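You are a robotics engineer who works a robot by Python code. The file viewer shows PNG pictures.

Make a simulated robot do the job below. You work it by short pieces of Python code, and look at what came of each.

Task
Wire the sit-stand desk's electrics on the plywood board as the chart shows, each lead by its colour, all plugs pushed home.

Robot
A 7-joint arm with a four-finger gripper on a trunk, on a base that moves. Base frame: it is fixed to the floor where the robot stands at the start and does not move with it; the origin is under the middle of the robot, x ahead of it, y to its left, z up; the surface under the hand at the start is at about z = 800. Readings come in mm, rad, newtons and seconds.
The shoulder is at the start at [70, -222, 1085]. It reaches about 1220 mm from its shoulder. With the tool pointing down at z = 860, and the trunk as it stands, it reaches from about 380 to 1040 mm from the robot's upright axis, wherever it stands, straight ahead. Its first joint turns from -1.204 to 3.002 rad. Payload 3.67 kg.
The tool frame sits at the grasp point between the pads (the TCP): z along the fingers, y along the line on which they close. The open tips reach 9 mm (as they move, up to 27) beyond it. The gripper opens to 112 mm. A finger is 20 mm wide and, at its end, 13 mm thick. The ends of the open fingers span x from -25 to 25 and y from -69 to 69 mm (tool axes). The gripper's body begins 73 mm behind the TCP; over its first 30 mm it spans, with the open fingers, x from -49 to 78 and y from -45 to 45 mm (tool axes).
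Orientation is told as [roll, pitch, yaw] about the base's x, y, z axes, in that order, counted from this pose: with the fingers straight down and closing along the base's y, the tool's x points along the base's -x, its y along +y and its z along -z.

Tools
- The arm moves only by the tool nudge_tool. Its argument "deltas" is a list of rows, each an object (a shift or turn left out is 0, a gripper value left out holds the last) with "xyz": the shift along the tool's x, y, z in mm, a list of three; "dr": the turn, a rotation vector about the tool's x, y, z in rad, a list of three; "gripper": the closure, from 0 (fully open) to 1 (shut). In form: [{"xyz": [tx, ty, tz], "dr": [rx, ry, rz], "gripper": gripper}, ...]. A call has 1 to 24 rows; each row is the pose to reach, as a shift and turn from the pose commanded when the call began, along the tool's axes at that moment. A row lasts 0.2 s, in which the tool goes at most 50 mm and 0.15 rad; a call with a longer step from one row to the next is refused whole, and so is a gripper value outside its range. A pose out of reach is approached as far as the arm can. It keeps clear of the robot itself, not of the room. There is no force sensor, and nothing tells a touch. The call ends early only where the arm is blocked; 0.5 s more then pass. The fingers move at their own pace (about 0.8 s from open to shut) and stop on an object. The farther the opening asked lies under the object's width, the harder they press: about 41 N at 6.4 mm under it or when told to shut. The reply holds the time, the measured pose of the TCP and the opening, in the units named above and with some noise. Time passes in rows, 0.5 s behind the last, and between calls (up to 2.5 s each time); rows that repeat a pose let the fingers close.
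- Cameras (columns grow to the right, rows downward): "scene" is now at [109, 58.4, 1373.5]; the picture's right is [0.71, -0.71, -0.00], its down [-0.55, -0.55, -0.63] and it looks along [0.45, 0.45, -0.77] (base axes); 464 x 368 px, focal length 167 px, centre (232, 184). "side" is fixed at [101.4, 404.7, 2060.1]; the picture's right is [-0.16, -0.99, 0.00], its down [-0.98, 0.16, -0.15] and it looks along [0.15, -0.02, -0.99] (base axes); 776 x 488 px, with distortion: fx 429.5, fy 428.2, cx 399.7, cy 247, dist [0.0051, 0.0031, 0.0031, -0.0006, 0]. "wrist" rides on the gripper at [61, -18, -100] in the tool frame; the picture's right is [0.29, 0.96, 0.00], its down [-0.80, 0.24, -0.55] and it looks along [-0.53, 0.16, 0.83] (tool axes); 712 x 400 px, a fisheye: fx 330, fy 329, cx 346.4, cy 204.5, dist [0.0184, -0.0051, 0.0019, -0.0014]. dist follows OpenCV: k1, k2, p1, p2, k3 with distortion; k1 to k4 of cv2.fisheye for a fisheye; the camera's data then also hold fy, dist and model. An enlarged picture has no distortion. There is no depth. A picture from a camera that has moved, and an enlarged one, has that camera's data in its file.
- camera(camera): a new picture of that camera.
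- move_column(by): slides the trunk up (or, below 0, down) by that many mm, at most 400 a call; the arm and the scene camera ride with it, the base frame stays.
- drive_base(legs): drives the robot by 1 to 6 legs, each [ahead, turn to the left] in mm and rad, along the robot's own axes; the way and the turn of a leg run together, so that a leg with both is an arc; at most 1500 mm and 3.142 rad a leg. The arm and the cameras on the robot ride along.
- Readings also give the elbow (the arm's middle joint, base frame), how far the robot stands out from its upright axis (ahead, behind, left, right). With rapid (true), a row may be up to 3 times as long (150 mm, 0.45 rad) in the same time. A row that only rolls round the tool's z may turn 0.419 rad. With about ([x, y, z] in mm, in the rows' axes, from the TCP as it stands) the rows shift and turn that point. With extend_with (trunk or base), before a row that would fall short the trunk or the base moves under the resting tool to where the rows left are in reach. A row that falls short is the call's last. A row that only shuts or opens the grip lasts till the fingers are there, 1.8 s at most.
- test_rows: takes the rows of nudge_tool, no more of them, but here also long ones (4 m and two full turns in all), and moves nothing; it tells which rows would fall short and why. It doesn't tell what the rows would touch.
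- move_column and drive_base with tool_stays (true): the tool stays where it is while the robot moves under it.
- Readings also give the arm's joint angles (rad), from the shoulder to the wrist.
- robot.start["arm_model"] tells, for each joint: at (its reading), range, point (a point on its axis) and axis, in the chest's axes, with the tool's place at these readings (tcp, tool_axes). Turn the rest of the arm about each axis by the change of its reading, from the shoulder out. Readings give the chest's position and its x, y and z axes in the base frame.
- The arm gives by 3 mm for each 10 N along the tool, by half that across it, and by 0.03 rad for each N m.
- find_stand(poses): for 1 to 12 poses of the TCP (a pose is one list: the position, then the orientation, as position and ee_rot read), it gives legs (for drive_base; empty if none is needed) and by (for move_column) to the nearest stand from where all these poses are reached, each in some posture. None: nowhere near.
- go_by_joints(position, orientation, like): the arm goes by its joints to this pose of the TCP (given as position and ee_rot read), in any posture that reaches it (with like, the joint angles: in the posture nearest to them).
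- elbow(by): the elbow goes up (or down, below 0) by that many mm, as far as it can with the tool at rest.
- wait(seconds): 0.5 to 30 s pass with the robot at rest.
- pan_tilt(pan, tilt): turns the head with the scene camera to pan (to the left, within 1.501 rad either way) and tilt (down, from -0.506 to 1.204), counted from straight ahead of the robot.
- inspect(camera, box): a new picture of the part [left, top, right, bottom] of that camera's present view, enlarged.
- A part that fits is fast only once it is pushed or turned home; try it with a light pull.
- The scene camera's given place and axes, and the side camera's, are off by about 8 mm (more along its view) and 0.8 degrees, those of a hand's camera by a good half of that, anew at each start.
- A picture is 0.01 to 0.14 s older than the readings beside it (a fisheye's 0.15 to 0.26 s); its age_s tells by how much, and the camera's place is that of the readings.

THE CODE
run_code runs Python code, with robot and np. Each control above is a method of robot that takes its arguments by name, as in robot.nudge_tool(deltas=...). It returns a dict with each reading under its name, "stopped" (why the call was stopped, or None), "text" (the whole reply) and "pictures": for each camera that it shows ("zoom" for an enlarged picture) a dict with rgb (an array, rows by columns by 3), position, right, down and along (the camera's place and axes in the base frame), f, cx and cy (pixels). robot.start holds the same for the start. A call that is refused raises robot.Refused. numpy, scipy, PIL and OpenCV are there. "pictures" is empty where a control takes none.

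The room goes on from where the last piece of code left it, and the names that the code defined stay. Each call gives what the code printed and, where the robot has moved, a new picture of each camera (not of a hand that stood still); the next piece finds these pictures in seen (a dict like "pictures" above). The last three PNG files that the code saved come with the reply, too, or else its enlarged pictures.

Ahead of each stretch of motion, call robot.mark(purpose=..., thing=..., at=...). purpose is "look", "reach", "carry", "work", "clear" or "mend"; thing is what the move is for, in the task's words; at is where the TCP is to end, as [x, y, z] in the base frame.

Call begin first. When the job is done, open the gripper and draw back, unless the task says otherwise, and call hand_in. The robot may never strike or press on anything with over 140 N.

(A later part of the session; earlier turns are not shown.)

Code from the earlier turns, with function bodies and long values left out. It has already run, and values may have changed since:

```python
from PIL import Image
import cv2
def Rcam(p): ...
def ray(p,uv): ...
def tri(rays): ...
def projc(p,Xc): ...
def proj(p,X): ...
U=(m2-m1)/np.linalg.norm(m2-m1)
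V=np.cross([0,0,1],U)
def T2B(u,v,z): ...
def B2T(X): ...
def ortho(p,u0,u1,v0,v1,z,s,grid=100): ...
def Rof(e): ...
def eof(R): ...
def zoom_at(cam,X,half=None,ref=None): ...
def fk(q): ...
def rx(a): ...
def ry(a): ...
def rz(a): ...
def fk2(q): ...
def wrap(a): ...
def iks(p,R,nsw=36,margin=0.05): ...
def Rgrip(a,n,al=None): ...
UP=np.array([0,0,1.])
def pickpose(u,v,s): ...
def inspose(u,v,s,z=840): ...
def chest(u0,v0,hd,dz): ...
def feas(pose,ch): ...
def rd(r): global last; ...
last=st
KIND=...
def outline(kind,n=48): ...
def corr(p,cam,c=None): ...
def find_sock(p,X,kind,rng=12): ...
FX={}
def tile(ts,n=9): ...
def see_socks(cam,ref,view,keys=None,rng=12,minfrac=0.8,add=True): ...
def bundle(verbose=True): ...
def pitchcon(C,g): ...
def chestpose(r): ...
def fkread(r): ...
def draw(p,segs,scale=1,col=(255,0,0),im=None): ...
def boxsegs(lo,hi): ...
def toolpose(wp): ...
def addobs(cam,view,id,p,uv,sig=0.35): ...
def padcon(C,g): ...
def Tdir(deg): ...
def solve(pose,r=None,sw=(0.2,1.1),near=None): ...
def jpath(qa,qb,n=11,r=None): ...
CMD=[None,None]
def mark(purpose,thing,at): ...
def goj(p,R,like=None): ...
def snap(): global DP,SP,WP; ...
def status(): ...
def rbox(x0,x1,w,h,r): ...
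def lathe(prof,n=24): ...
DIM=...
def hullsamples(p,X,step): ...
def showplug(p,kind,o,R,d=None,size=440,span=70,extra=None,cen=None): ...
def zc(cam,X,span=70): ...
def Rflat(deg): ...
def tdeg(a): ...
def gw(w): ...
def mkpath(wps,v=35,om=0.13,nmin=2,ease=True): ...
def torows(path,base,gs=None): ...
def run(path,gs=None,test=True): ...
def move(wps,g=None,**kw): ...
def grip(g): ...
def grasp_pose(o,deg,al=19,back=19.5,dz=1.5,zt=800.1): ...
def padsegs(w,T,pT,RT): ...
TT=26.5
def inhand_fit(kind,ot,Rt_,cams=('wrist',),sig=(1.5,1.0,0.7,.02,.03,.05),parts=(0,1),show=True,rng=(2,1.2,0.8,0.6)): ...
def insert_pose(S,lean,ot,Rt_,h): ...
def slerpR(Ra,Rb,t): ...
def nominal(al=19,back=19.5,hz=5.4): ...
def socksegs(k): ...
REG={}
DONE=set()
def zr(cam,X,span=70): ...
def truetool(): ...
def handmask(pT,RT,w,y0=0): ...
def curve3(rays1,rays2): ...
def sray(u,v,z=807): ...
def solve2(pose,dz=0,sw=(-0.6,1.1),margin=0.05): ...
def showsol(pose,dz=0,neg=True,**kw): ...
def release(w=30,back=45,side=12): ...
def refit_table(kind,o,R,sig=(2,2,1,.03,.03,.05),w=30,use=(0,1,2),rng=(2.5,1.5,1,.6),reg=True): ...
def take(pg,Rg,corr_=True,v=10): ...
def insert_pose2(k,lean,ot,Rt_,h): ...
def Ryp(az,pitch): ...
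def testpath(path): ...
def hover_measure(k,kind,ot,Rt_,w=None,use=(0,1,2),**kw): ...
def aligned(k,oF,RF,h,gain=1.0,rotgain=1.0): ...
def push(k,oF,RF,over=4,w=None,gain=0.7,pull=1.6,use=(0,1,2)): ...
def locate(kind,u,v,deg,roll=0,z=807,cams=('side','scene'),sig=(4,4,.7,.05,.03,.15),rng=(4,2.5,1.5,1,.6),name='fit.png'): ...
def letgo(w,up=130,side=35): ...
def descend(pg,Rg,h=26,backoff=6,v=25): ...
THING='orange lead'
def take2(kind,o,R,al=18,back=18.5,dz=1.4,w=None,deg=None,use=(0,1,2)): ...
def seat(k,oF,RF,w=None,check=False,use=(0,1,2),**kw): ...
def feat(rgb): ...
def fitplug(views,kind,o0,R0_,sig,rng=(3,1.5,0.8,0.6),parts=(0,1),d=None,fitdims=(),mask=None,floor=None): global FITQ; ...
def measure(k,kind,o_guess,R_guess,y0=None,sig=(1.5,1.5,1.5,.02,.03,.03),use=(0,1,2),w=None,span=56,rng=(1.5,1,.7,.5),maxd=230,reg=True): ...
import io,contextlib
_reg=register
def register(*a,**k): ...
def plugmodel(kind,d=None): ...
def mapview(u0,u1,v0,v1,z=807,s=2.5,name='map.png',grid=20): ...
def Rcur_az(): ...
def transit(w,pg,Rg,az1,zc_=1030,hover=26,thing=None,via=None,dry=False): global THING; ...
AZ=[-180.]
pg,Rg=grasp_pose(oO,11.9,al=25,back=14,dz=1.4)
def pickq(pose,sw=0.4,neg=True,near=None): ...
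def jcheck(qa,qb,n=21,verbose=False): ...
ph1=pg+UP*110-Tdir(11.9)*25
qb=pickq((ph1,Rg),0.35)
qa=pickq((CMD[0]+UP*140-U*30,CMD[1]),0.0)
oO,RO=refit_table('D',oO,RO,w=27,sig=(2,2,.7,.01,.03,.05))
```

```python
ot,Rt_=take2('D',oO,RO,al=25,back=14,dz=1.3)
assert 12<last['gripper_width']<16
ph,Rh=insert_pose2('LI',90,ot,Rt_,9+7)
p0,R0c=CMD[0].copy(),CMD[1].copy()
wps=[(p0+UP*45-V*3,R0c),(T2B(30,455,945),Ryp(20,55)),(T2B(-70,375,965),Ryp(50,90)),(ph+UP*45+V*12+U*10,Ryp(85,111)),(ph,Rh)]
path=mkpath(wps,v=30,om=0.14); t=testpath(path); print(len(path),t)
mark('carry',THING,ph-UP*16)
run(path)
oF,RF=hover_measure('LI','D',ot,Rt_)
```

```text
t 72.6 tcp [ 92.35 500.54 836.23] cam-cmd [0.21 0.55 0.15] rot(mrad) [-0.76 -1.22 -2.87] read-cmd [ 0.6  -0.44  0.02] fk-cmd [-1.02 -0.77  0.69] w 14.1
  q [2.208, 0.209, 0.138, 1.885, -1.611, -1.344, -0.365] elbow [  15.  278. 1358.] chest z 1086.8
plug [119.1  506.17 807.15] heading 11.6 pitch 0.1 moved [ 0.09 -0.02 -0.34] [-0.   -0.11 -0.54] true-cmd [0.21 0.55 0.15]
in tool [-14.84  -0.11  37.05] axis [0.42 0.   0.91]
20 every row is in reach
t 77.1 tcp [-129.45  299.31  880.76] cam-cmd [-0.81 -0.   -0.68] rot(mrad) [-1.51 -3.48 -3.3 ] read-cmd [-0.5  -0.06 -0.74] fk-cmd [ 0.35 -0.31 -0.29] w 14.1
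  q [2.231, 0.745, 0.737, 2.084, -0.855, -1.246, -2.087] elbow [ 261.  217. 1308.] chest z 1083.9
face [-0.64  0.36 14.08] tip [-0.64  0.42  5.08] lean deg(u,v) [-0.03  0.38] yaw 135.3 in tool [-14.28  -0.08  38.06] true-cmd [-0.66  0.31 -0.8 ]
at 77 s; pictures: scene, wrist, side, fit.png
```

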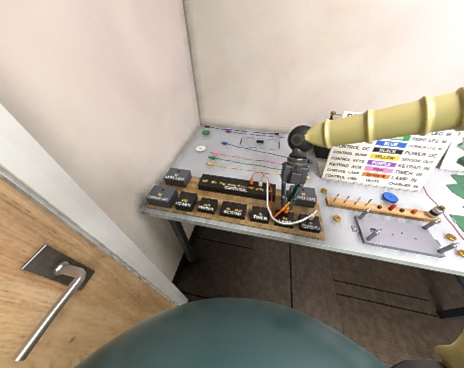

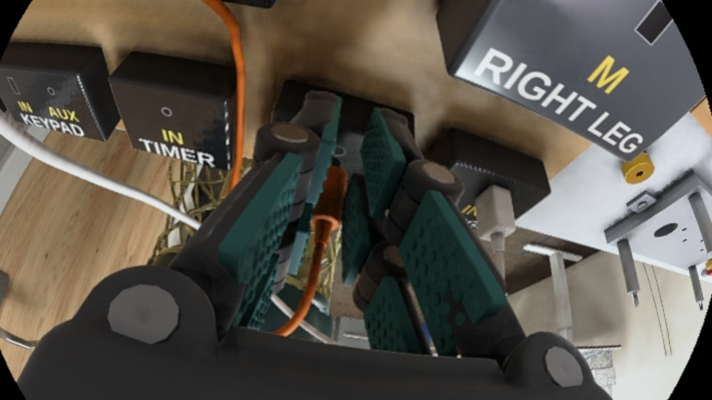

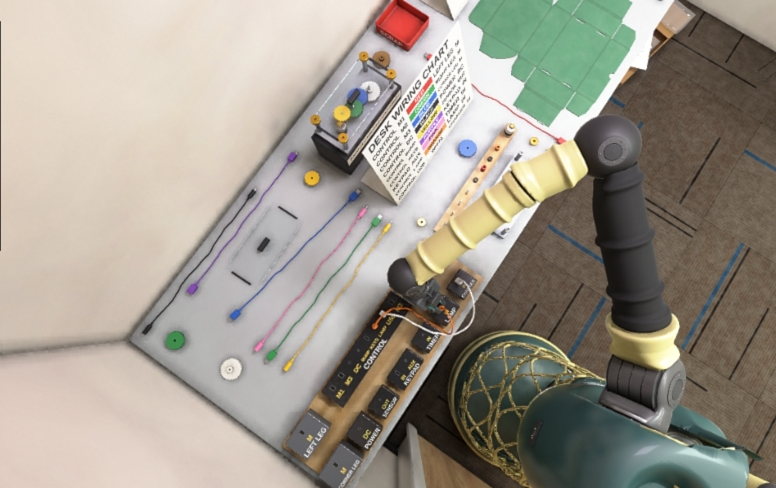

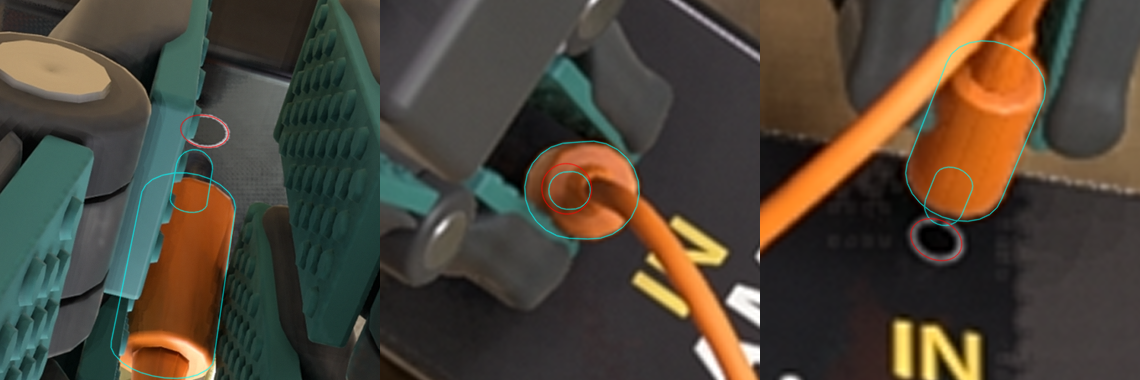

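```python
def push2(k,oF,RF,over=4.5,w=None,pull=1.5,use=(0,1,2)):
    kind=KIND[k]; tl_=DIM[kind]['tl']
    ht=(oF+RF[:,0]*tl_-FX[k])[2]; h1=min(2.0,ht)
    pn,Rn,oP,RP=aligned(k,oF,RF,h1,gain=0.85,rotgain=0.7); h=h1+tl_
    mark('work',THING,pn-UP*h)
    n=int(np.ceil((h+over)/4)); path=[(pn,Rn)]*(2 if np.linalg.norm((pn-CMD[0])[:2])>1.2 else 1)+[(pn-UP*(h+over)*t,Rn) for t in np.arange(1,n+1)/n]
    e0=(truetool()[0]-CMD[0])[2]
    run(path,test=False); snap(); register('wrist',FX[k],maxd=230,minfrac=0.8)
    lag=(truetool()[0]-CMD[0])[2]-e0; print('pushed: hand held back by',round(lag,1),'of',over,'overtravel; w',last['gripper_width'])
    g=FX[k]+UP*max(0,lag-over)
    oS,RS=measure(k,kind,g,RP,sig=(1.5,.7,.7,.02,.02,.02),rng=(2,1.5,1,.6),w=w,use=use)
    gap=oS[2]-FX[k][2]
    if gap<0.9 and pull:
        up=float(np.clip(lag,over-1.5,over+0.7))*0.5+over*0.5+pull
        mark('work',THING,CMD[0]+UP*up); run([(CMD[0]+UP*up/2,Rn),(CMD[0]+UP*up,Rn)],test=False); snap()
        oS,RS=measure(k,kind,oS+UP*0.3,RS,sig=(1.5,.7,.7,.02,.02,.02),rng=(2,1.5,1,.6),w=w,use=use)
        print('pulled: hand held back by',round((truetool()[0]-CMD[0])[2]-e0,1),'t',last['time_s'])
    else: print('NOT SEATED')
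    return oS,RS
oS,RS=push2('LI',oF,RF)
```

```text
pushed: hand held back by 4.2 of 4.5 overtravel; w 14.1
face [0.12 0.02 0.09] tip [ 0.11  0.   -8.91] lean deg(u,v) [-0.02 -0.11] yaw 135.3 in tool [-14.87   0.16  38.07] true-cmd [-0.62  0.92  3.44]
face [0.09 0.01 0.07] tip [ 0.07  0.   -8.93] lean deg(u,v) [-0.1  -0.03] yaw 135.3 in tool [-14.94   0.23  37.74] true-cmd [-0.63  0.55 -2.48]
pulled: hand held back by -1.7 t 79.1
at 79 s; pictures: scene, wrist, side, fit.png
```

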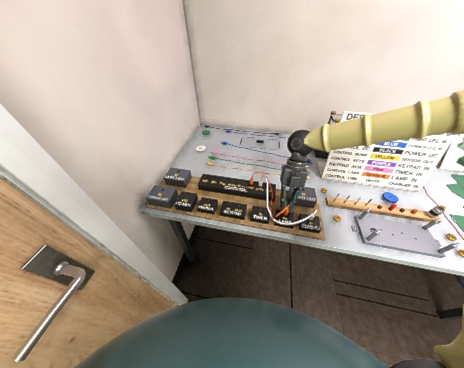

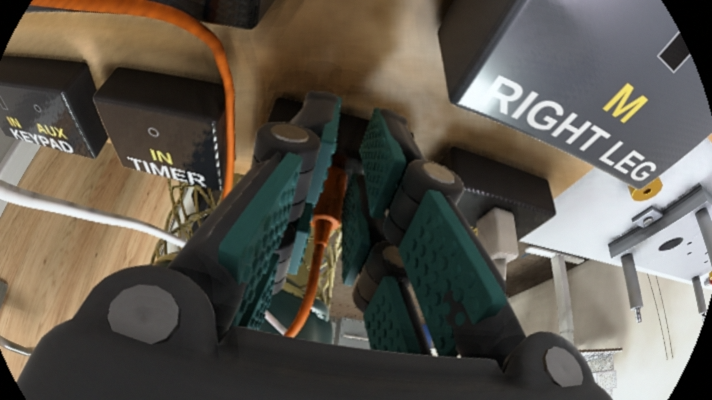

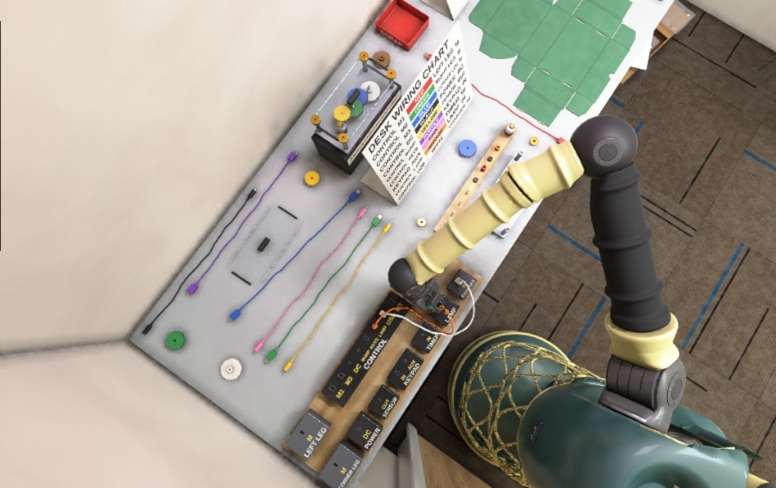

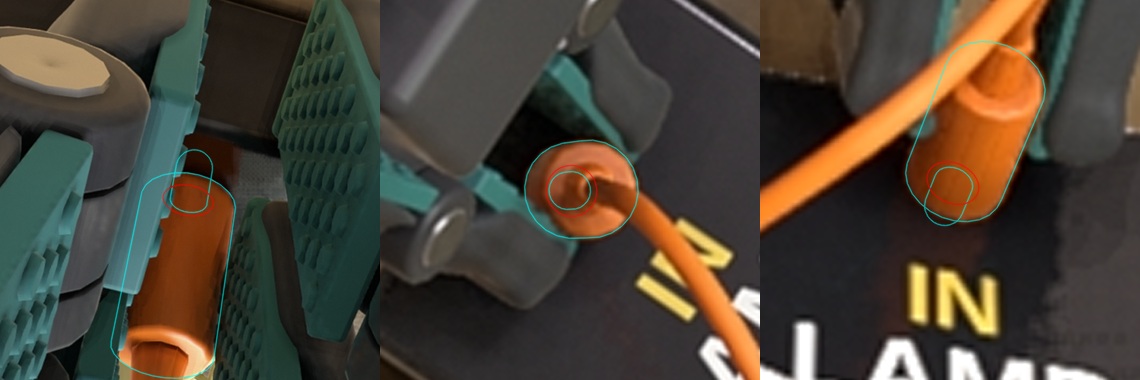

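```python
DONE.add('LI')
DIM['M']['tl']=12
oG,RG=locate('M',-12.5,567,0)
vs=[zr(c,oG,70) for c in('side','scene')]
print(fitplug(vs,'M',oG,RG,[1,1,1,.02,.02,.02],rng=(1.5,1,.6),fitdims=('w','h','L','tl','tw','th'))[2])
pg,Rg=grasp_pose(oG,tdeg(RG[:,0]),al=22,back=15)
def planhop(pg,Rg,up=145,side=30,h1=100,sw=0.35,neg=True,back=15):
    a=Rg[:,2].copy(); a[2]=0; a/=np.linalg.norm(a); ph1=pg+UP*h1-a*back
    h=np.cross(CMD[1][:,1],-UP); h/=np.linalg.norm(h)
    qn=np.array(last['joint angles']); S=solve2((CMD[0]+UP*up+h*side,CMD[1]),sw=(-0.7,1.5)); qa=min(S,key=lambda s:np.abs(s[1]-qn).sum())[1]
    qb=pickq((ph1,Rg),sw,neg); print(qa,qb); jcheck(qa,qb); return ph1,qb
ph1,qb=planhop(pg,Rg,up=150,side=50,sw=0.2)
```

```text
plug [-12.43 566.49 806.49] heading -2.4 pitch 1.1
{'w': np.float64(17.973025679412753), 'h': np.float64(13.697592020335613), 'tl': np.float64(11.336660365684441), 'tw': np.float64(10.330423537476987), 'th': np.float64(9.324486771717911), 'L': np.float64(25.60423779695346)}
[ 2.35  0.74  0.83  1.92 -0.71 -1.49 -2.15] [ 2.19 -0.01  0.22  1.49 -1.18 -1.61 -0.6 ]
t tcp(3) zmin umin umax vmax wrist(3) elbow(3)
0.0 [-128  349 1019  983 -173  -83  456 -128  444 1219  262  192 1347]
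0.2 [-115  392  968  926 -184  -72  499 -161  480 1166  194  223 1364]
0.4 [ -94  434  931  892 -177  -47  534 -189  511 1116  122  248 1373]
0.6 [ -72  477  912  866 -170  -28  560 -212  536 1073   48  264 1374]
0.8 [ -57  523  914  869 -167  -19  588 -235  559 1040  -28  273 1368]
1.0 [ -58  568  935  901 -169  -22  617 -263  577 1018 -103  272 1354]
at 79 s; pictures: fit.png
```

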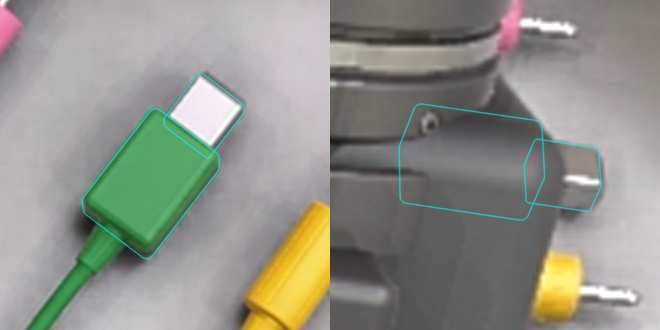

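```python
oG,RG=locate('M',-12.5,567,0,cams=('side',),sig=(3,3,.1,.005,.005,.1))
pg,Rg=grasp_pose(oG,tdeg(RG[:,0]),al=22,back=15)
ph1=pg+UP*125-U*15; qb=pickq((ph1,Rg),0.2)
letgo(27,up=150,side=50)
THING='green lead'; mark('reach',THING,pg)
goj(ph1,Rg,qb); descend(pg,Rg); status()
oG,RG=refit_table('M',oG,RG,w=27,sig=(2,2,.5,.01,.02,.05))
vs=[zr(c,oG,70) for c in('wrist','side','scene')]
print(fitplug(vs,'M',oG,RG,[1,1,1,.02,.02,.02],rng=(1.5,1,.6),fitdims=('w','h','L','tl','tw','th'),mask=handmask(*truetool(),27))[2])
p=zr('scene',FX['M2']+UP*20,200); Image.fromarray(cv2.resize(p['rgb'],None,fx=1.6,fy=1.6)).save('ov.png')
```

```text
plug [-12.59 566.11 806.99] heading -3.6 pitch -0.0
t 86.2 tcp [-48.53 569.92 862.07] cam-cmd [0.2  1.56 1.36] rot(mrad) [ 1.83  0.9  -2.32] read-cmd [0.55 1.13 1.49] fk-cmd [1.17 1.25 1.87] w 27.0
  q [2.077, -0.012, 0.201, 1.454, -1.178, -1.574, -0.532] elbow [-108.  299. 1306.] chest z 1086.2
plug [-12.67 566.35 805.78] heading -4.2 pitch -3.7 moved [-0.1   0.22 -1.21] [-0.37  3.69 -0.61] true-cmd [0.2  1.56 1.36]
{'w': np.float64(17.491865860209234), 'h': np.float64(13.966881936293687), 'tl': np.float64(11.223750591485036), 'tw': np.float64(10.79981897522296), 'th': np.float64(9.813310309651435), 'L': np.float64(25.486904146863655)}
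at 86 s; pictures: scene, wrist, side, fit.png, ov.png
```

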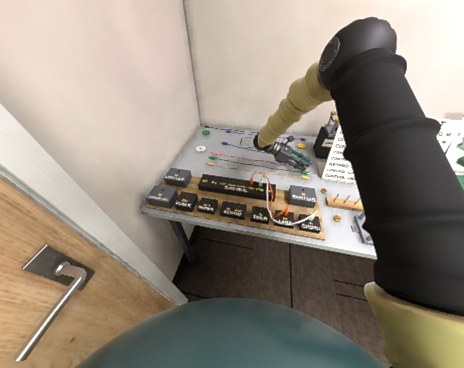

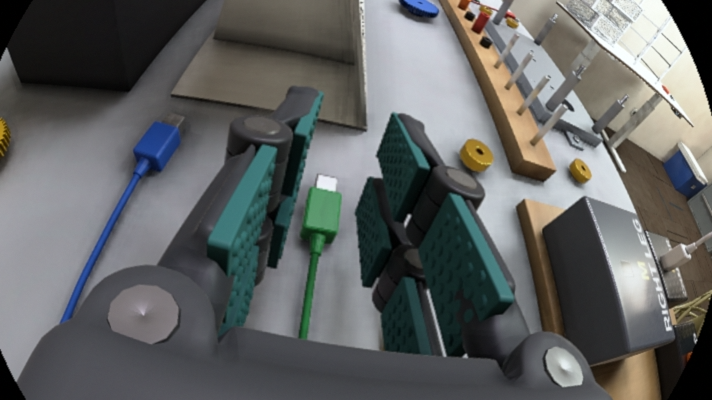

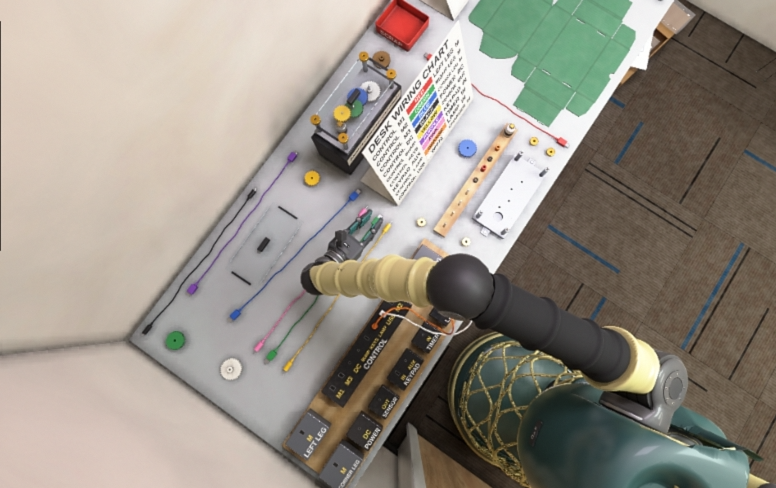

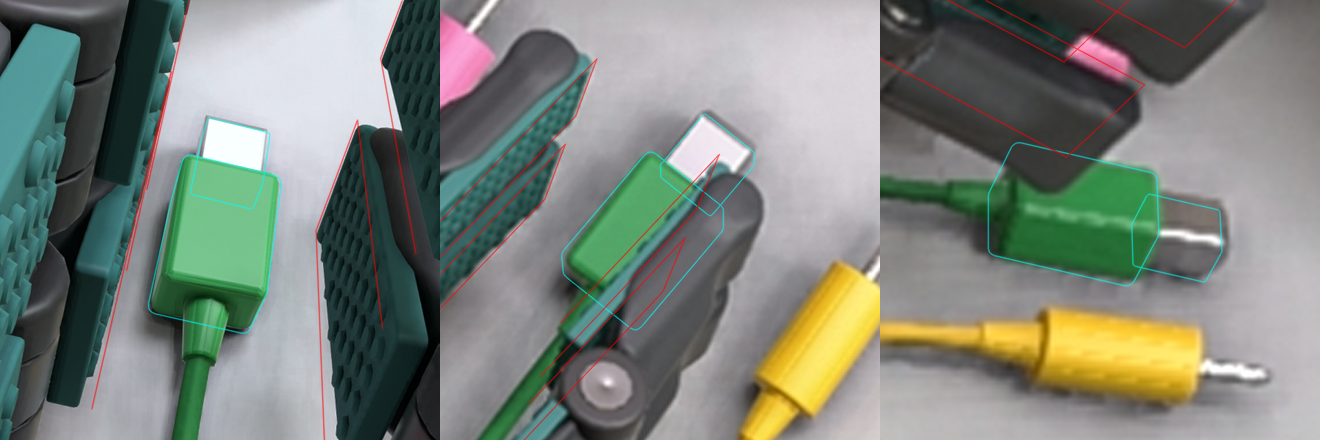

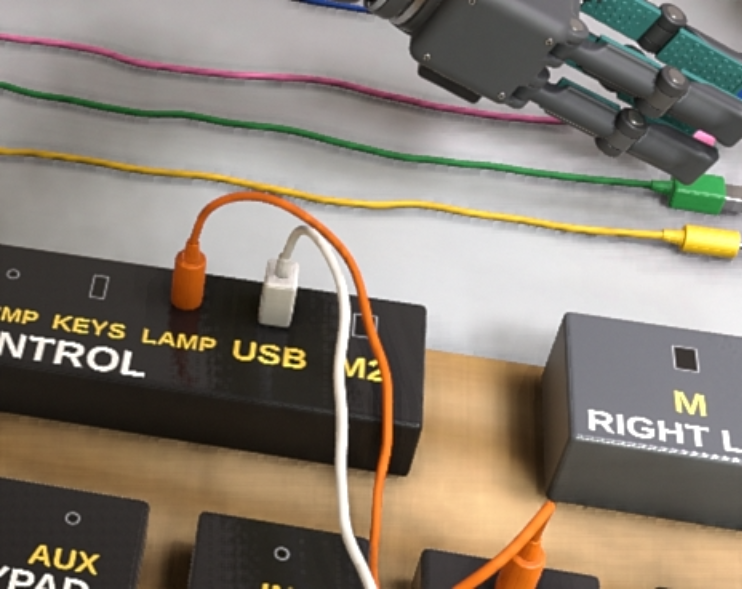

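```python
DIM['M'].update(tl=11.5,tw=11.6,th=8.8)
def colmask(rgb,name):
    hsv=cv2.cvtColor(rgb,cv2.COLOR_RGB2HSV).astype(int); H,S,Vv=hsv[...,0]*2,hsv[...,1],hsv[...,2]
    return {'orange':(H>8)&(H<32)&(S>160)&(Vv>120),'white':(S<35)&(Vv>200),'green':(H>95)&(H<150)&(S>90)&(Vv>60),'pink':((H>305)&(H<350))&(S>60)&(Vv>110),'yellow':(H>38)&(H<58)&(S>150)&(Vv>120),'blue':(H>205)&(H<235)&(S>120)&(Vv>60),'purple':(H>260)&(H<295)&(S>90)&(Vv>50),'red':((H>345)|(H<8))&(S>140)&(Vv>80)}[name]
def cable3d(name,cen,span=260,half=(130,130,110),step=2.0):
    vs=[zr(c,cen,span) for c in('side','scene')]; T=B2T(cen)
    g=np.stack(np.meshgrid(*[np.arange(T[i]-half[i],T[i]+half[i],step) for i in range(3)],indexing='ij'),-1).reshape(-1,3); g=g[g[:,2]>800]
    X=g[:,:1]*U+g[:,1:2]*V+g[:,2:]*UP; ok=np.ones(len(X),bool)
    for p in vs:
        m=colmask(p['rgb'],name); q=np.round(proj(p,X[ok])).astype(int); ins=(q[:,0]>=0)&(q[:,0]<m.shape[1])&(q[:,1]>=0)&(q[:,1]<m.shape[0])
        r=np.zeros(len(q),bool); r[ins]=m[q[ins,1],q[ins,0]]; ok[np.nonzero(ok)[0][~r]]=False
    return g[ok]
def thin(Pp,d=18):
    out=[]; Pp=Pp.copy()
    while len(Pp):
        m=np.linalg.norm(Pp-Pp[0],axis=1)<d
        if m.sum()>3: out.append(Pp[m].mean(0))
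        Pp=Pp[~m]
    return np.array(out).round()
print(thin(cable3d('orange',T2B(-200,330,900))))
mapview(-320,-20,180,440,z=900,s=3)
```

```text
[[-274.  393.  864.]
 [-273.  397.  845.]
 [-273.  392.  887.]
 [-268.  392.  906.]
 [-252.  393.  916.]
 [-237.  390.  915.]
 [-219.  384.  908.]
 [-205.  376.  895.]
 [-196.  364.  880.]
 [-186.  353.  865.]
 [-182.  298.  847.]
 [-184.  304.  876.]
 [-183.  316.  862.]
 [-181.  314.  835.]
 [-184.  319.  880.]
 [-183.  337.  862.]
 [-182.  337.  848.]
 [-182.  278.  835.]
 [-181.  290.  824.]
 [-180.  306.  815.]
 [-180.  325.  817.]
 [-180.  335.  831.]
 [-180.  336.  808.]
 [-175.  216.  886.]
 [-165.  216.  903.]
 [-152.  224.  914.]
 [-144.  233.  916.]
 [-143.  233.  898.]
 [-140.  234.  886.]]
at 86 s; pictures: map.png
```

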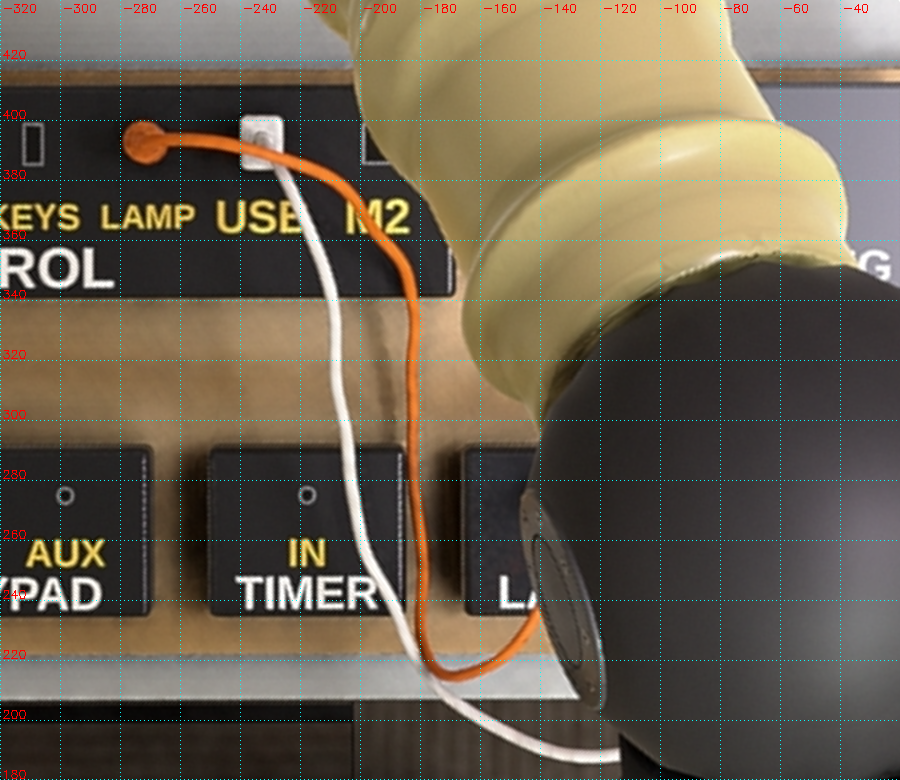

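```python
WREG=[0]
def register(cam,*a,**k):
    with contextlib.redirect_stdout(io.StringIO()): ob=_reg(cam,*a,**k)
    if cam=='wrist':
        WREG[0]=len(ob)
        if not ob:   # no socket in sight: mean of the three readings and the command
            pc,_=toolpose(WP); pm=(pc+np.array(last['position'])+fkread(last)[0]+CMD[0])/4
            REG['wrist']=np.r_[Rcam(WP).T@(pm-pc),0,0,0]
    return ob
def refit_table(kind,o,R,sig=(2,2,1,.03,.03,.05),w=30,use=(0,1,2),rng=(2.5,1.5,1,.6),flat=True):
    for c in('wrist','scene','side'): register(c,o,maxd=330,minfrac=0.85)
    pT,RT=truetool()
    vs=[zr(c,o-R[:,0]*8,70) for c in('wrist','side','scene')]; m=handmask(pT,RT,w,0)
    if WREG[0]==0 and len(use)==3:
        o3,R3,dd,x=fitplug(vs[1:],kind,o,R,list(np.array(sig)*.7),mask=m,rng=rng)
        o4,R4,_,_=fitplug(vs[:1],kind,o3,R3,[1,1,.7,.003,.003,.01],mask=m,rng=rng)
        sh=o3-o4; REG['wrist']=REG['wrist']+np.r_[Rcam(WP).T@sh,0,0,0]; vs[0]['position']=vs[0]['position']+sh; pT,RT=truetool()
    else: o3,R3,dd,x=fitplug([vs[i] for i in use],kind,o,R,list(sig),mask=m,rng=rng)
    print('plug',B2T(o3),'heading',round(tdeg(R3[:,0]),1),'pitch',round(float(np.degrees(np.arcsin(R3[2,0]))),1),'moved',x[:3],'true-cmd',B2T(pT-CMD[0]),'reg',WREG[0])
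    Image.fromarray(np.hstack([showplug(p,kind,o3,R3,span=80,size=380,extra=padsegs(w,TT,pT,RT)) for p in vs])).save('fit.png')
    return o3,R3
def status():
    p,R=snap(); print('t',last['time_s'],'tcp',B2T(p).round(),'w',last['gripper_width'],'q',last['joint angles'],'elbow',B2T(last['elbow']).round()); return p,R
oG=T2B(-12.6,566.2,807); RG=Rflat(-3.6)
oG,RG=refit_table('M',oG,RG,w=27,sig=(1,1,.2,.003,.003,.02))
ot,Rt_=take2('M',oG,RG,al=22,back=15)
assert 16<last['gripper_width']<20
on,Rn_=nominal(22,15,5.6); print(on,Rn_[:,0]); ot=(ot+on)/2; Rt_=Rn_
ph,Rh=insert_pose2('M2',0,ot,Rt_,11.5+7)
p0,R0c=CMD[0].copy(),CMD[1].copy()
wps=[(p0+UP*45,R0c),(T2B(-110,510,935),Ryp(-2,60)),(ph+UP*25+V*32+U*12,Ryp(0,106)),(ph,Rh)]
path=mkpath(wps,v=28,om=0.12); t=testpath(path); print(len(path),t)
mark('carry',THING,ph-UP*18)
run(path)
oF,RF=hover_measure('M2','M',ot,Rt_)
```

```text
plug [-12.6  566.01 807.04] heading -3.4 pitch -0.0 moved [ 0.01 -0.19  0.04] true-cmd [-2.1   1.42  5.31] reg 0
t 88.2 tcp [-42. 567. 832.] w 18.0 q [2.035, -0.01, 0.194, 1.447, -1.187, -1.559, -0.51] elbow [-109.  308. 1286.]
plug [-13.   565.25 806.49] heading -4.6 pitch -2.7 moved [-0.35 -0.78 -0.55] true-cmd [-1.24 -0.49  1.68] reg 1
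in tool [-13.17  -0.84  37.14] axis [0.33 0.01 0.94]
[-14.19   0.    38.31] [0.37 0.   0.93]
18 every row is in reach
t 92.3 tcp [-167.  393.  895.] w 18.0 q [2.358, 0.771, 0.6, 2.1, -0.97, -0.693, -0.611] elbow [ 280.  183. 1343.]
face [-0.16  0.4  17.42] tip [0.1  0.48 5.93] lean deg(u,v) [1.31 0.39] yaw 359.9 in tool [-13.15  -0.11  38.12] true-cmd [-0.42  0.55 -0.58]
at 92 s; pictures: scene, wrist, side, fit.png
```

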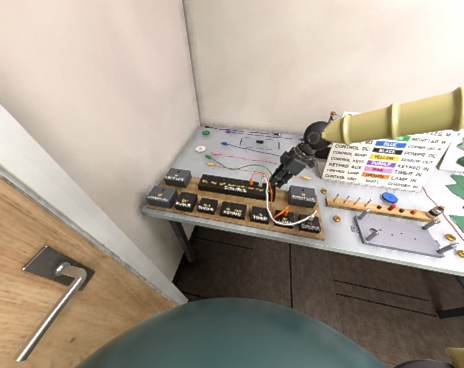

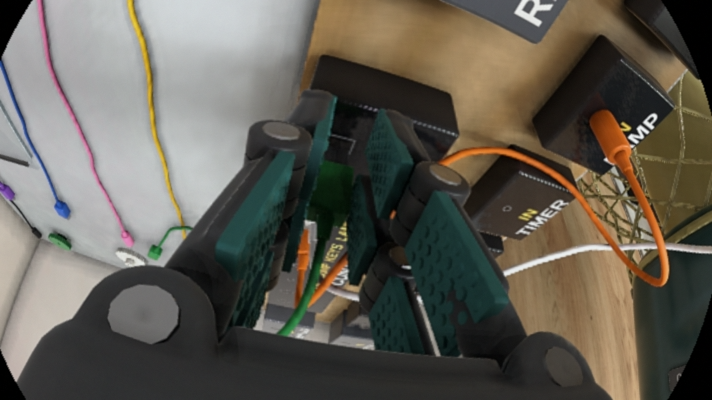

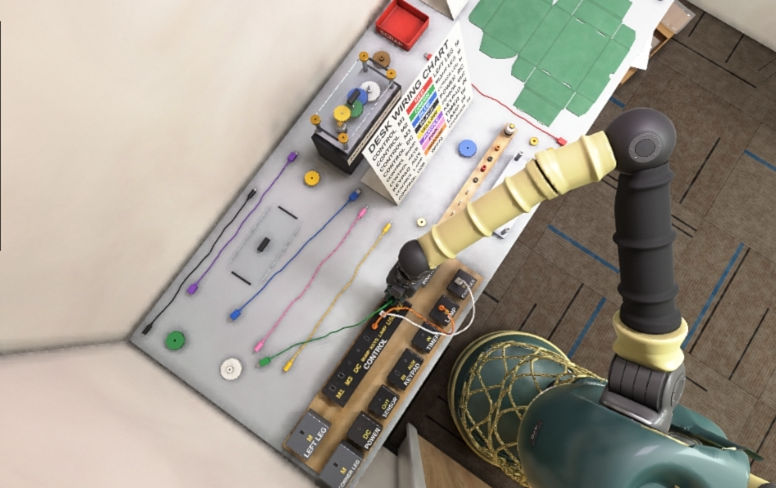

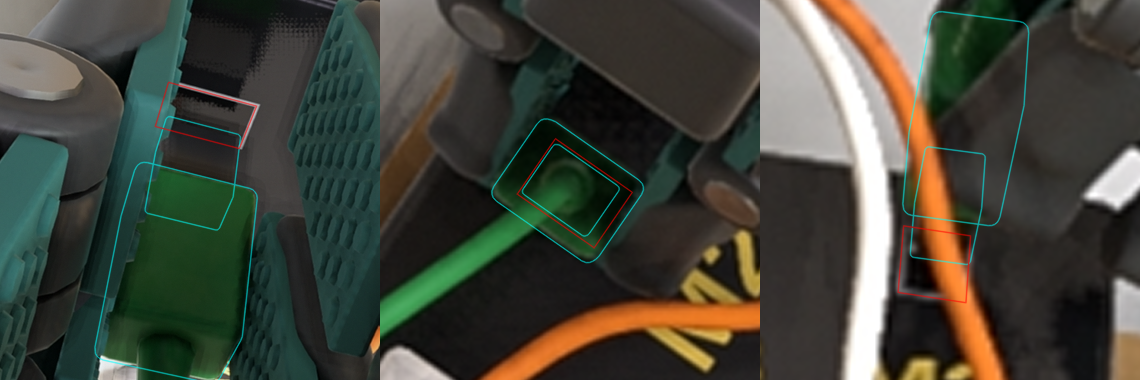

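```python
_show0=showplug
def showplug(p,*a,**k):
    q=dict(p); m=np.median(p['rgb'])/255; g=float(np.clip(np.log(0.42)/np.log(max(m,0.03)),0.45,1)); q['rgb']=(255*(p['rgb']/255.)**g).astype(np.uint8); return _show0(q,*a,**k)
def refit_table(kind,o,R,sig=(1.5,1.5,.3,.004,.004,.04),w=30,use=(0,1,2),rng=(2.5,1.5,1,.6)):
    for c in('wrist','scene','side'): register(c,o,maxd=330,minfrac=0.85)
    pT,RT=truetool()
    vs=[zr(c,o-R[:,0]*8,70) for c in('wrist','side','scene')]; m=handmask(pT,RT,w,0)
    o3,R3,dd,x=fitplug([vs[i] for i in use],kind,o,R,list(sig),mask=m,rng=rng)
    print('plug',B2T(o3),'heading',round(tdeg(R3[:,0]),1),'pitch',round(float(np.degrees(np.arcsin(R3[2,0]))),1),'moved',x[:3],'true-cmd',B2T(pT-CMD[0]),'reg',WREG[0])
    Image.fromarray(np.hstack([showplug(p,kind,o3,R3,span=80,size=380,extra=padsegs(w,TT,pT,RT)) for p in vs])).save('fit.png')
    return o3,R3
def take(pg,Rg,v=10):
    err=np.clip((truetool()[0]-CMD[0])*0.6,-1,1); err[2]=np.clip(err[2],-0.6,0.6)
    mark('reach',THING,pg)
    path=mkpath([(pg-err,Rg)],v=v)
    r=run(path+[path[-1],path[-1]],[None]*(len(path)+1)+[1.0]); return status()
oF,RF=seat('M2',oF,RF,check=True)
```

```text
t 93.2 tcp [-167.  394.  892.] w 18.0 q [2.346, 0.782, 0.606, 2.096, -0.965, -0.688, -0.628] elbow [ 284.  187. 1334.]
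face [-0.31 -0.1  13.27] tip [-0.33 -0.14  1.77] lean deg(u,v) [-0.11 -0.19] yaw 360.0 in tool [-13.55   0.54  38.78] true-cmd [-0.29  1.03  0.03]
NOT PUSHED, error 0.3618739258616761
at 93 s; pictures: scene, wrist, side, fit.png
```

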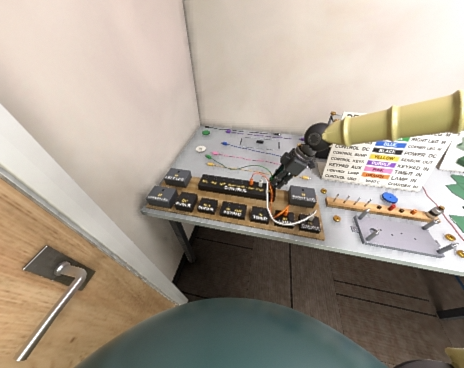

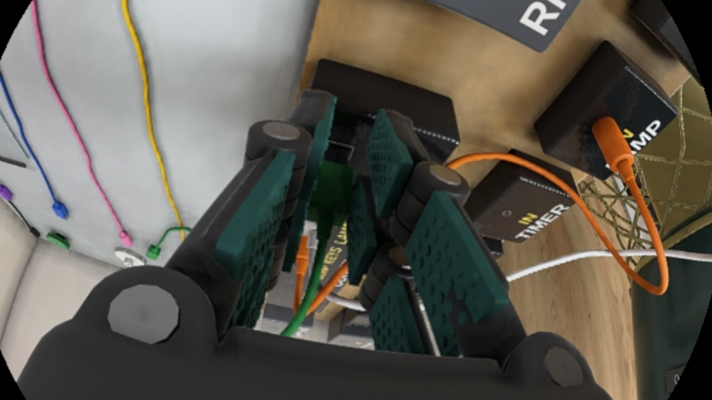

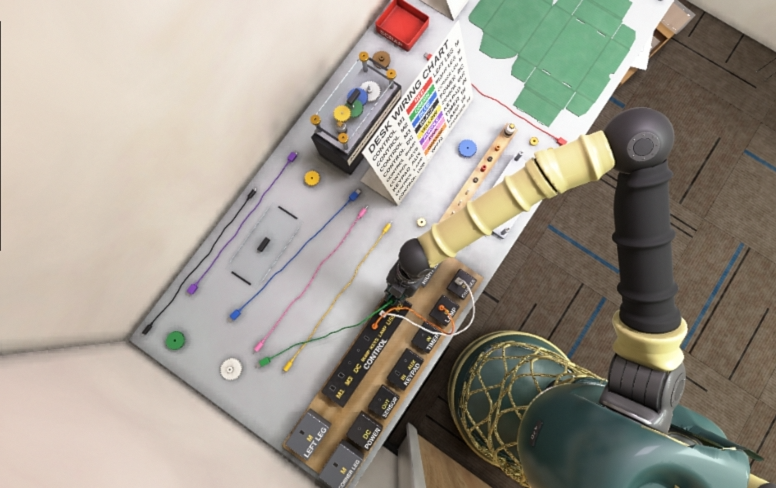

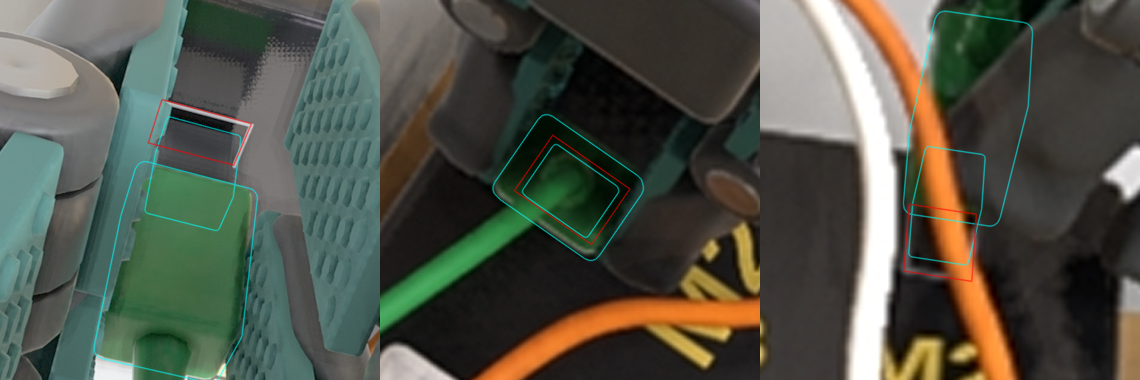

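```python
oS,RS=push2('M2',oF,RF)
mapview(-640,-300,440,680,s=2.5)
```

```text
pushed: hand held back by 4.6 of 4.5 overtravel; w 18.0
face [0.05 0.34 0.94] tip [  0.02   0.69 -10.56] lean deg(u,v) [-0.15  1.74] yaw 0.4 in tool [-13.16  -0.47  38.12] true-cmd [-0.35  0.36  4.6 ]
NOT SEATED
at 95 s; pictures: scene, wrist, side, fit.png, map.png
```

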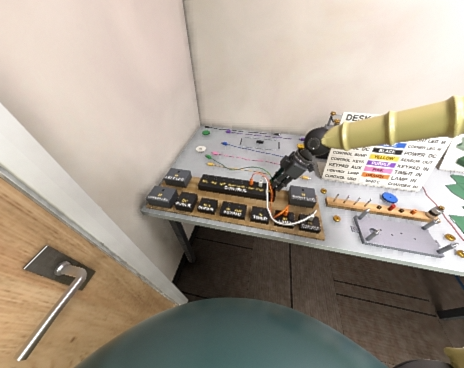

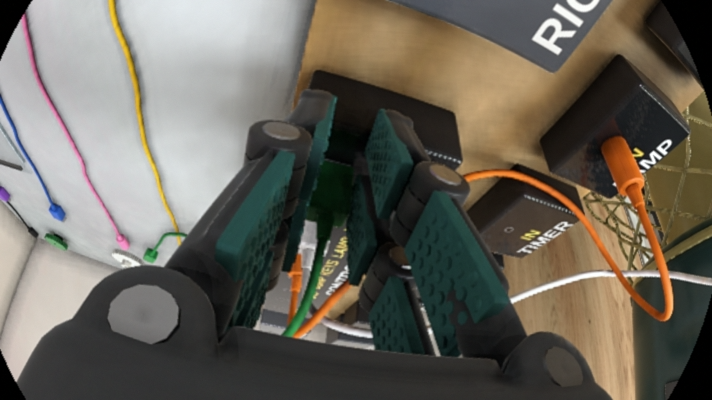

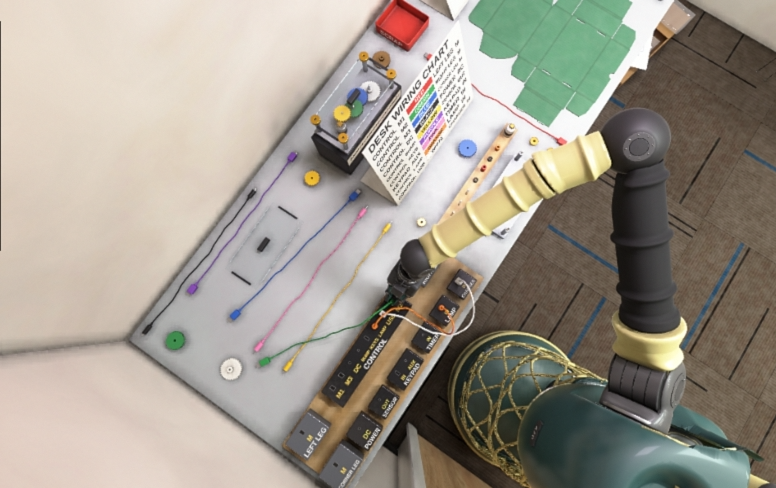

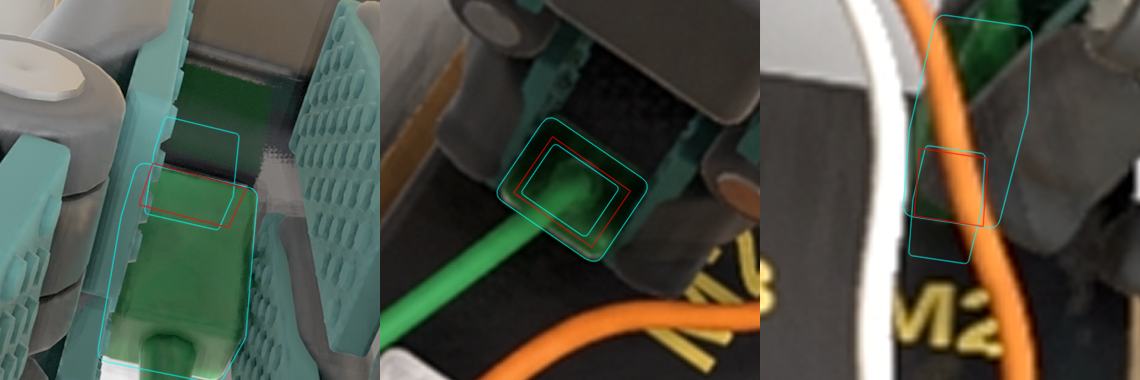

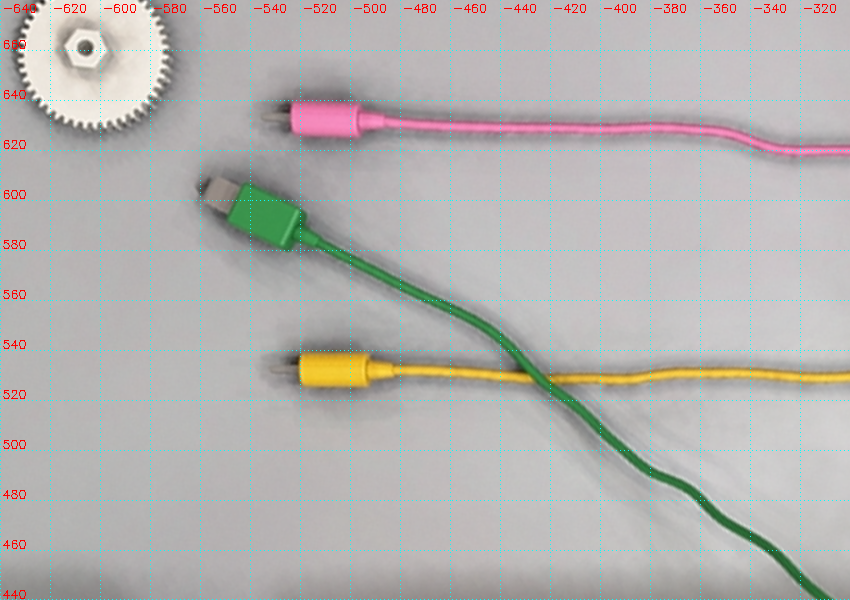

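```python
def handz(k):
    snap(); ob=register('wrist',FX[k],maxd=260,minfrac=0.8); p=truetool()[0]; print('hand',B2T(p),'true-cmd',B2T(p-CMD[0]),[o['id'] for o in ob]); return p
handz('M2'); mark('work',THING,CMD[0]+UP*4)
run([(CMD[0]-UP*3,CMD[1])],test=False); handz('M2')
oS,RS=measure('M2','M',FX['M2']+UP*0.4,RF,sig=(1.5,.4,.4,.01,.01,.01),rng=(1.5,1,.6))
run([(CMD[0]+UP*4.5,CMD[1]),(CMD[0]+UP*9.2,CMD[1])],test=False); handz('M2')
oS,RS=measure('M2','M',FX['M2']+UP*0.4,RF,sig=(1.5,.4,.4,.01,.01,.01),rng=(1.5,1,.6))
```

```text
hand [-166.7   393.48  878.75] true-cmd [-0.41  0.33  4.6 ] ['M3', 'DC', 'TI']
hand [-166.87  393.15  877.94] true-cmd [-0.57  0.01  6.79] ['M3', 'DC', 'TI']
face [ 0.02 -0.22  0.24] tip [  0.03  -0.22 -11.26] lean deg(u,v) [0.02 0.03] yaw 0.1 in tool [-13.07  -0.18  37.95] true-cmd [-0.54  0.03  6.8 ]
hand [-167.01  393.55  878.42] true-cmd [-0.71  0.41 -1.93] ['M3', 'DC', 'TI']
face [-0.08 -0.05  0.45] tip [ -0.08  -0.05 -11.05] lean deg(u,v) [-0.03  0.02] yaw 0.2 in tool [-13.12  -0.02  38.05] true-cmd [-0.77  0.43 -1.92]
at 96 s; pictures: scene, wrist, side, fit.png
```

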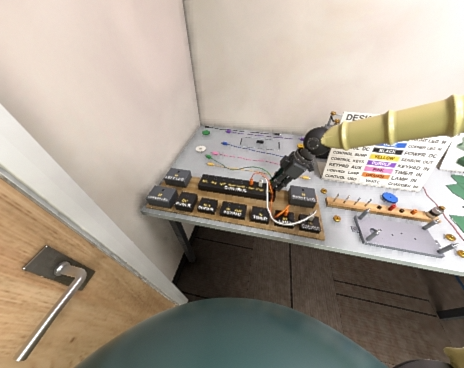

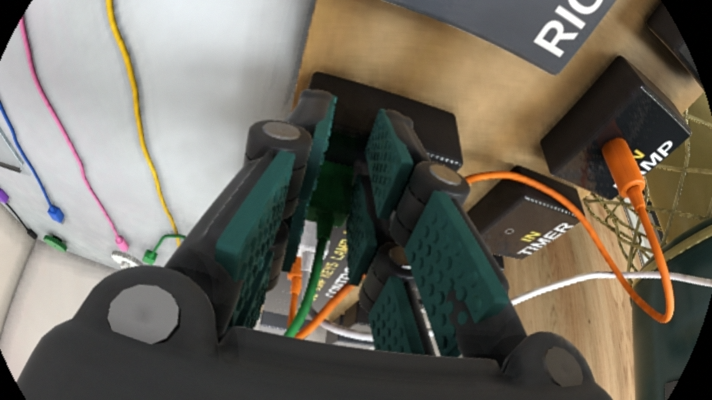

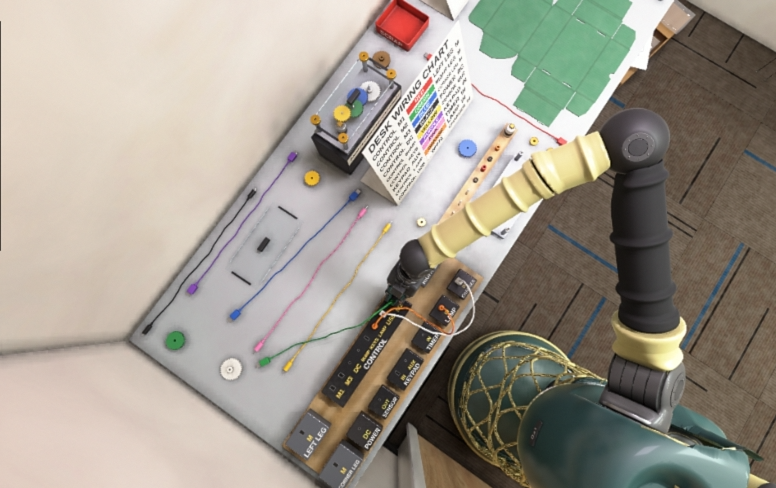

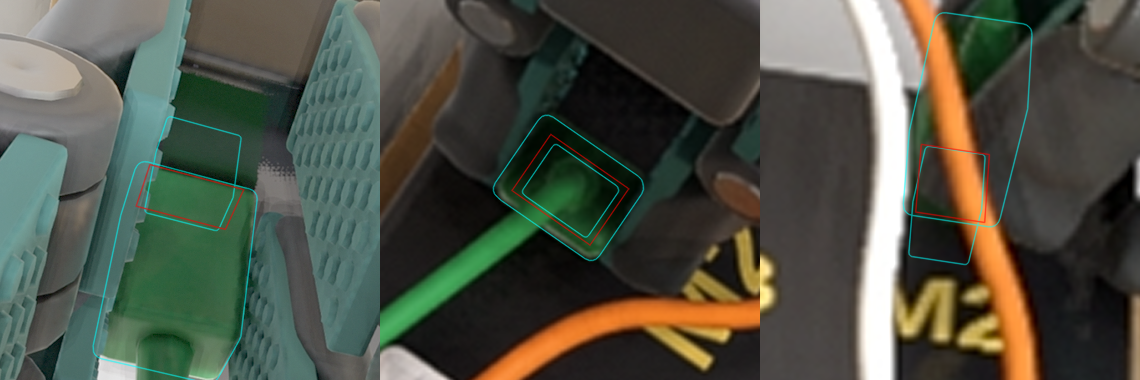

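```python
DONE.add('M2')
oG,RG=locate('M',-548,598,156,sig=(3,3,.3,.01,.01,.1))
az=tdeg(RG[:,0])
pg,Rg=grasp_pose(oG,az,al=18,back=18.5)
ph1,qb=planhop(pg,Rg,up=150,side=30,sw=0.5,h1=120)
print(thin(cable3d('green',T2B(-330,480,860),span=340,half=(200,130,90),step=2.5),30))
```

```text
plug [-544.95  598.6   806.46] heading 153.6 pitch -0.0
[ 2.55  0.86  0.65  2.06 -0.81 -0.93 -0.7 ] [ 2.18  0.16  0.54  1.7   2.18 -0.51  0.1 ]
t tcp(3) zmin umin umax vmax wrist(3) elbow(3)
0.0 [-136  393 1030  996 -170  -31  439  -50  395 1234  322  119 1367]
0.2 [-233  370 1040  994 -277 -119  445  -95  427 1203  261  160 1387]
0.4 [-328  392 1058 1017 -372 -221  465 -144  453 1166  195  200 1396]
0.6 [-407  451 1057 1013 -443 -310  508 -196  472 1123  123  234 1393]
0.8 [-464  521 1022  980 -498 -354  564 -252  482 1074   49  263 1379]
1.0 [-499  576  954  921 -543 -401  618 -311  482 1022  -26  283 1355]
[[-524.  587.  812.]
 [-488.  570.  804.]
 [-460.  556.  803.]
 [-435.  538.  805.]
 [-412.  519.  810.]
 [-390.  499.  821.]
 [-367.  484.  836.]
 [-344.  467.  856.]
 [-326.  455.  875.]
 [-308.  439.  896.]
 [-286.  424.  916.]
 [-260.  414.  926.]
 [-231.  404.  928.]
 [-203.  394.  912.]
 [-195.  391.  890.]]
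at 96 s; pictures: fit.png
```

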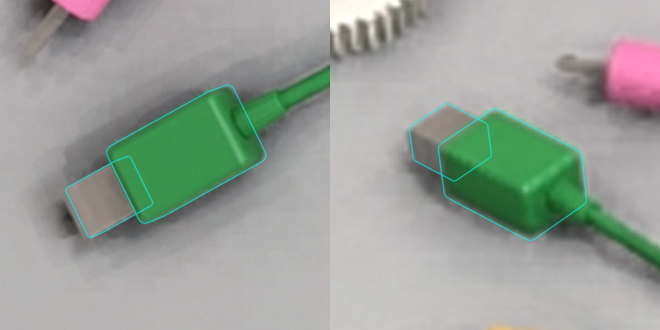

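```python
def down_to(pg,Rg,v=25):
    a=Rg[:,2].copy(); a[2]=0; a/=np.linalg.norm(a)
    mark('reach',THING,pg)
    path=mkpath([(pg+UP*20-a*5,Rg)],v=v,ease=False)
    path+=[(pg+UP*9-a*2,Rg),(pg+UP*2.5,Rg),(pg,Rg)]
    run(path); status()
def closeon(kind,o,R,al,back,dz=1.4,w=None,wopen=28,use=(0,1,2),hz=5.6):
    o2,R2=refit_table(kind,o,R,w=wopen,use=use)
    pT,RT=truetool(); on,Rn=nominal(al,back,hz); e=Rn.T@(RT.T@(o2-pT)-on); ang=np.degrees(np.arcsin((RT.T@R2[:,0])[1]))
    print('offset in grip (along, across, up)',e,'yaw',round(ang,1))
    if abs(e[0])>1.6 or abs(e[1])>3 or abs(ang)>3.5 or abs(e[2])>1.8: print('NOT CLOSED'); return None,o2,R2
    run([(CMD[0],CMD[1])],[1.0],test=False); status()
    on=on+Rn@np.array([e[0],0,e[2]])*0.6
    return (on,Rn),o2,R2
letgo(30,up=150,side=30)
mark('reach',THING,pg); goj(ph1,Rg,qb); down_to(pg,Rg)
IH,oG,RG=closeon('M',oG,RG,18,18.5,wopen=30)
```

```text
t 105.2 tcp [-514.  583.  833.] w 29.9 q [1.997, 0.101, 0.504, 1.611, 2.203, -0.599, 0.026] elbow [ -62.  320. 1270.]
plug [-545.83  599.23  804.17] heading 153.8 pitch -0.0 moved [ 1.07 -0.17 -2.29] true-cmd [-0.59  0.16  0.03] reg 0
offset in grip (along, across, up) [ 0.59 -0.45 -2.92] yaw -0.1
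NOT CLOSED
at 105 s; pictures: scene, wrist, side, fit.png
```

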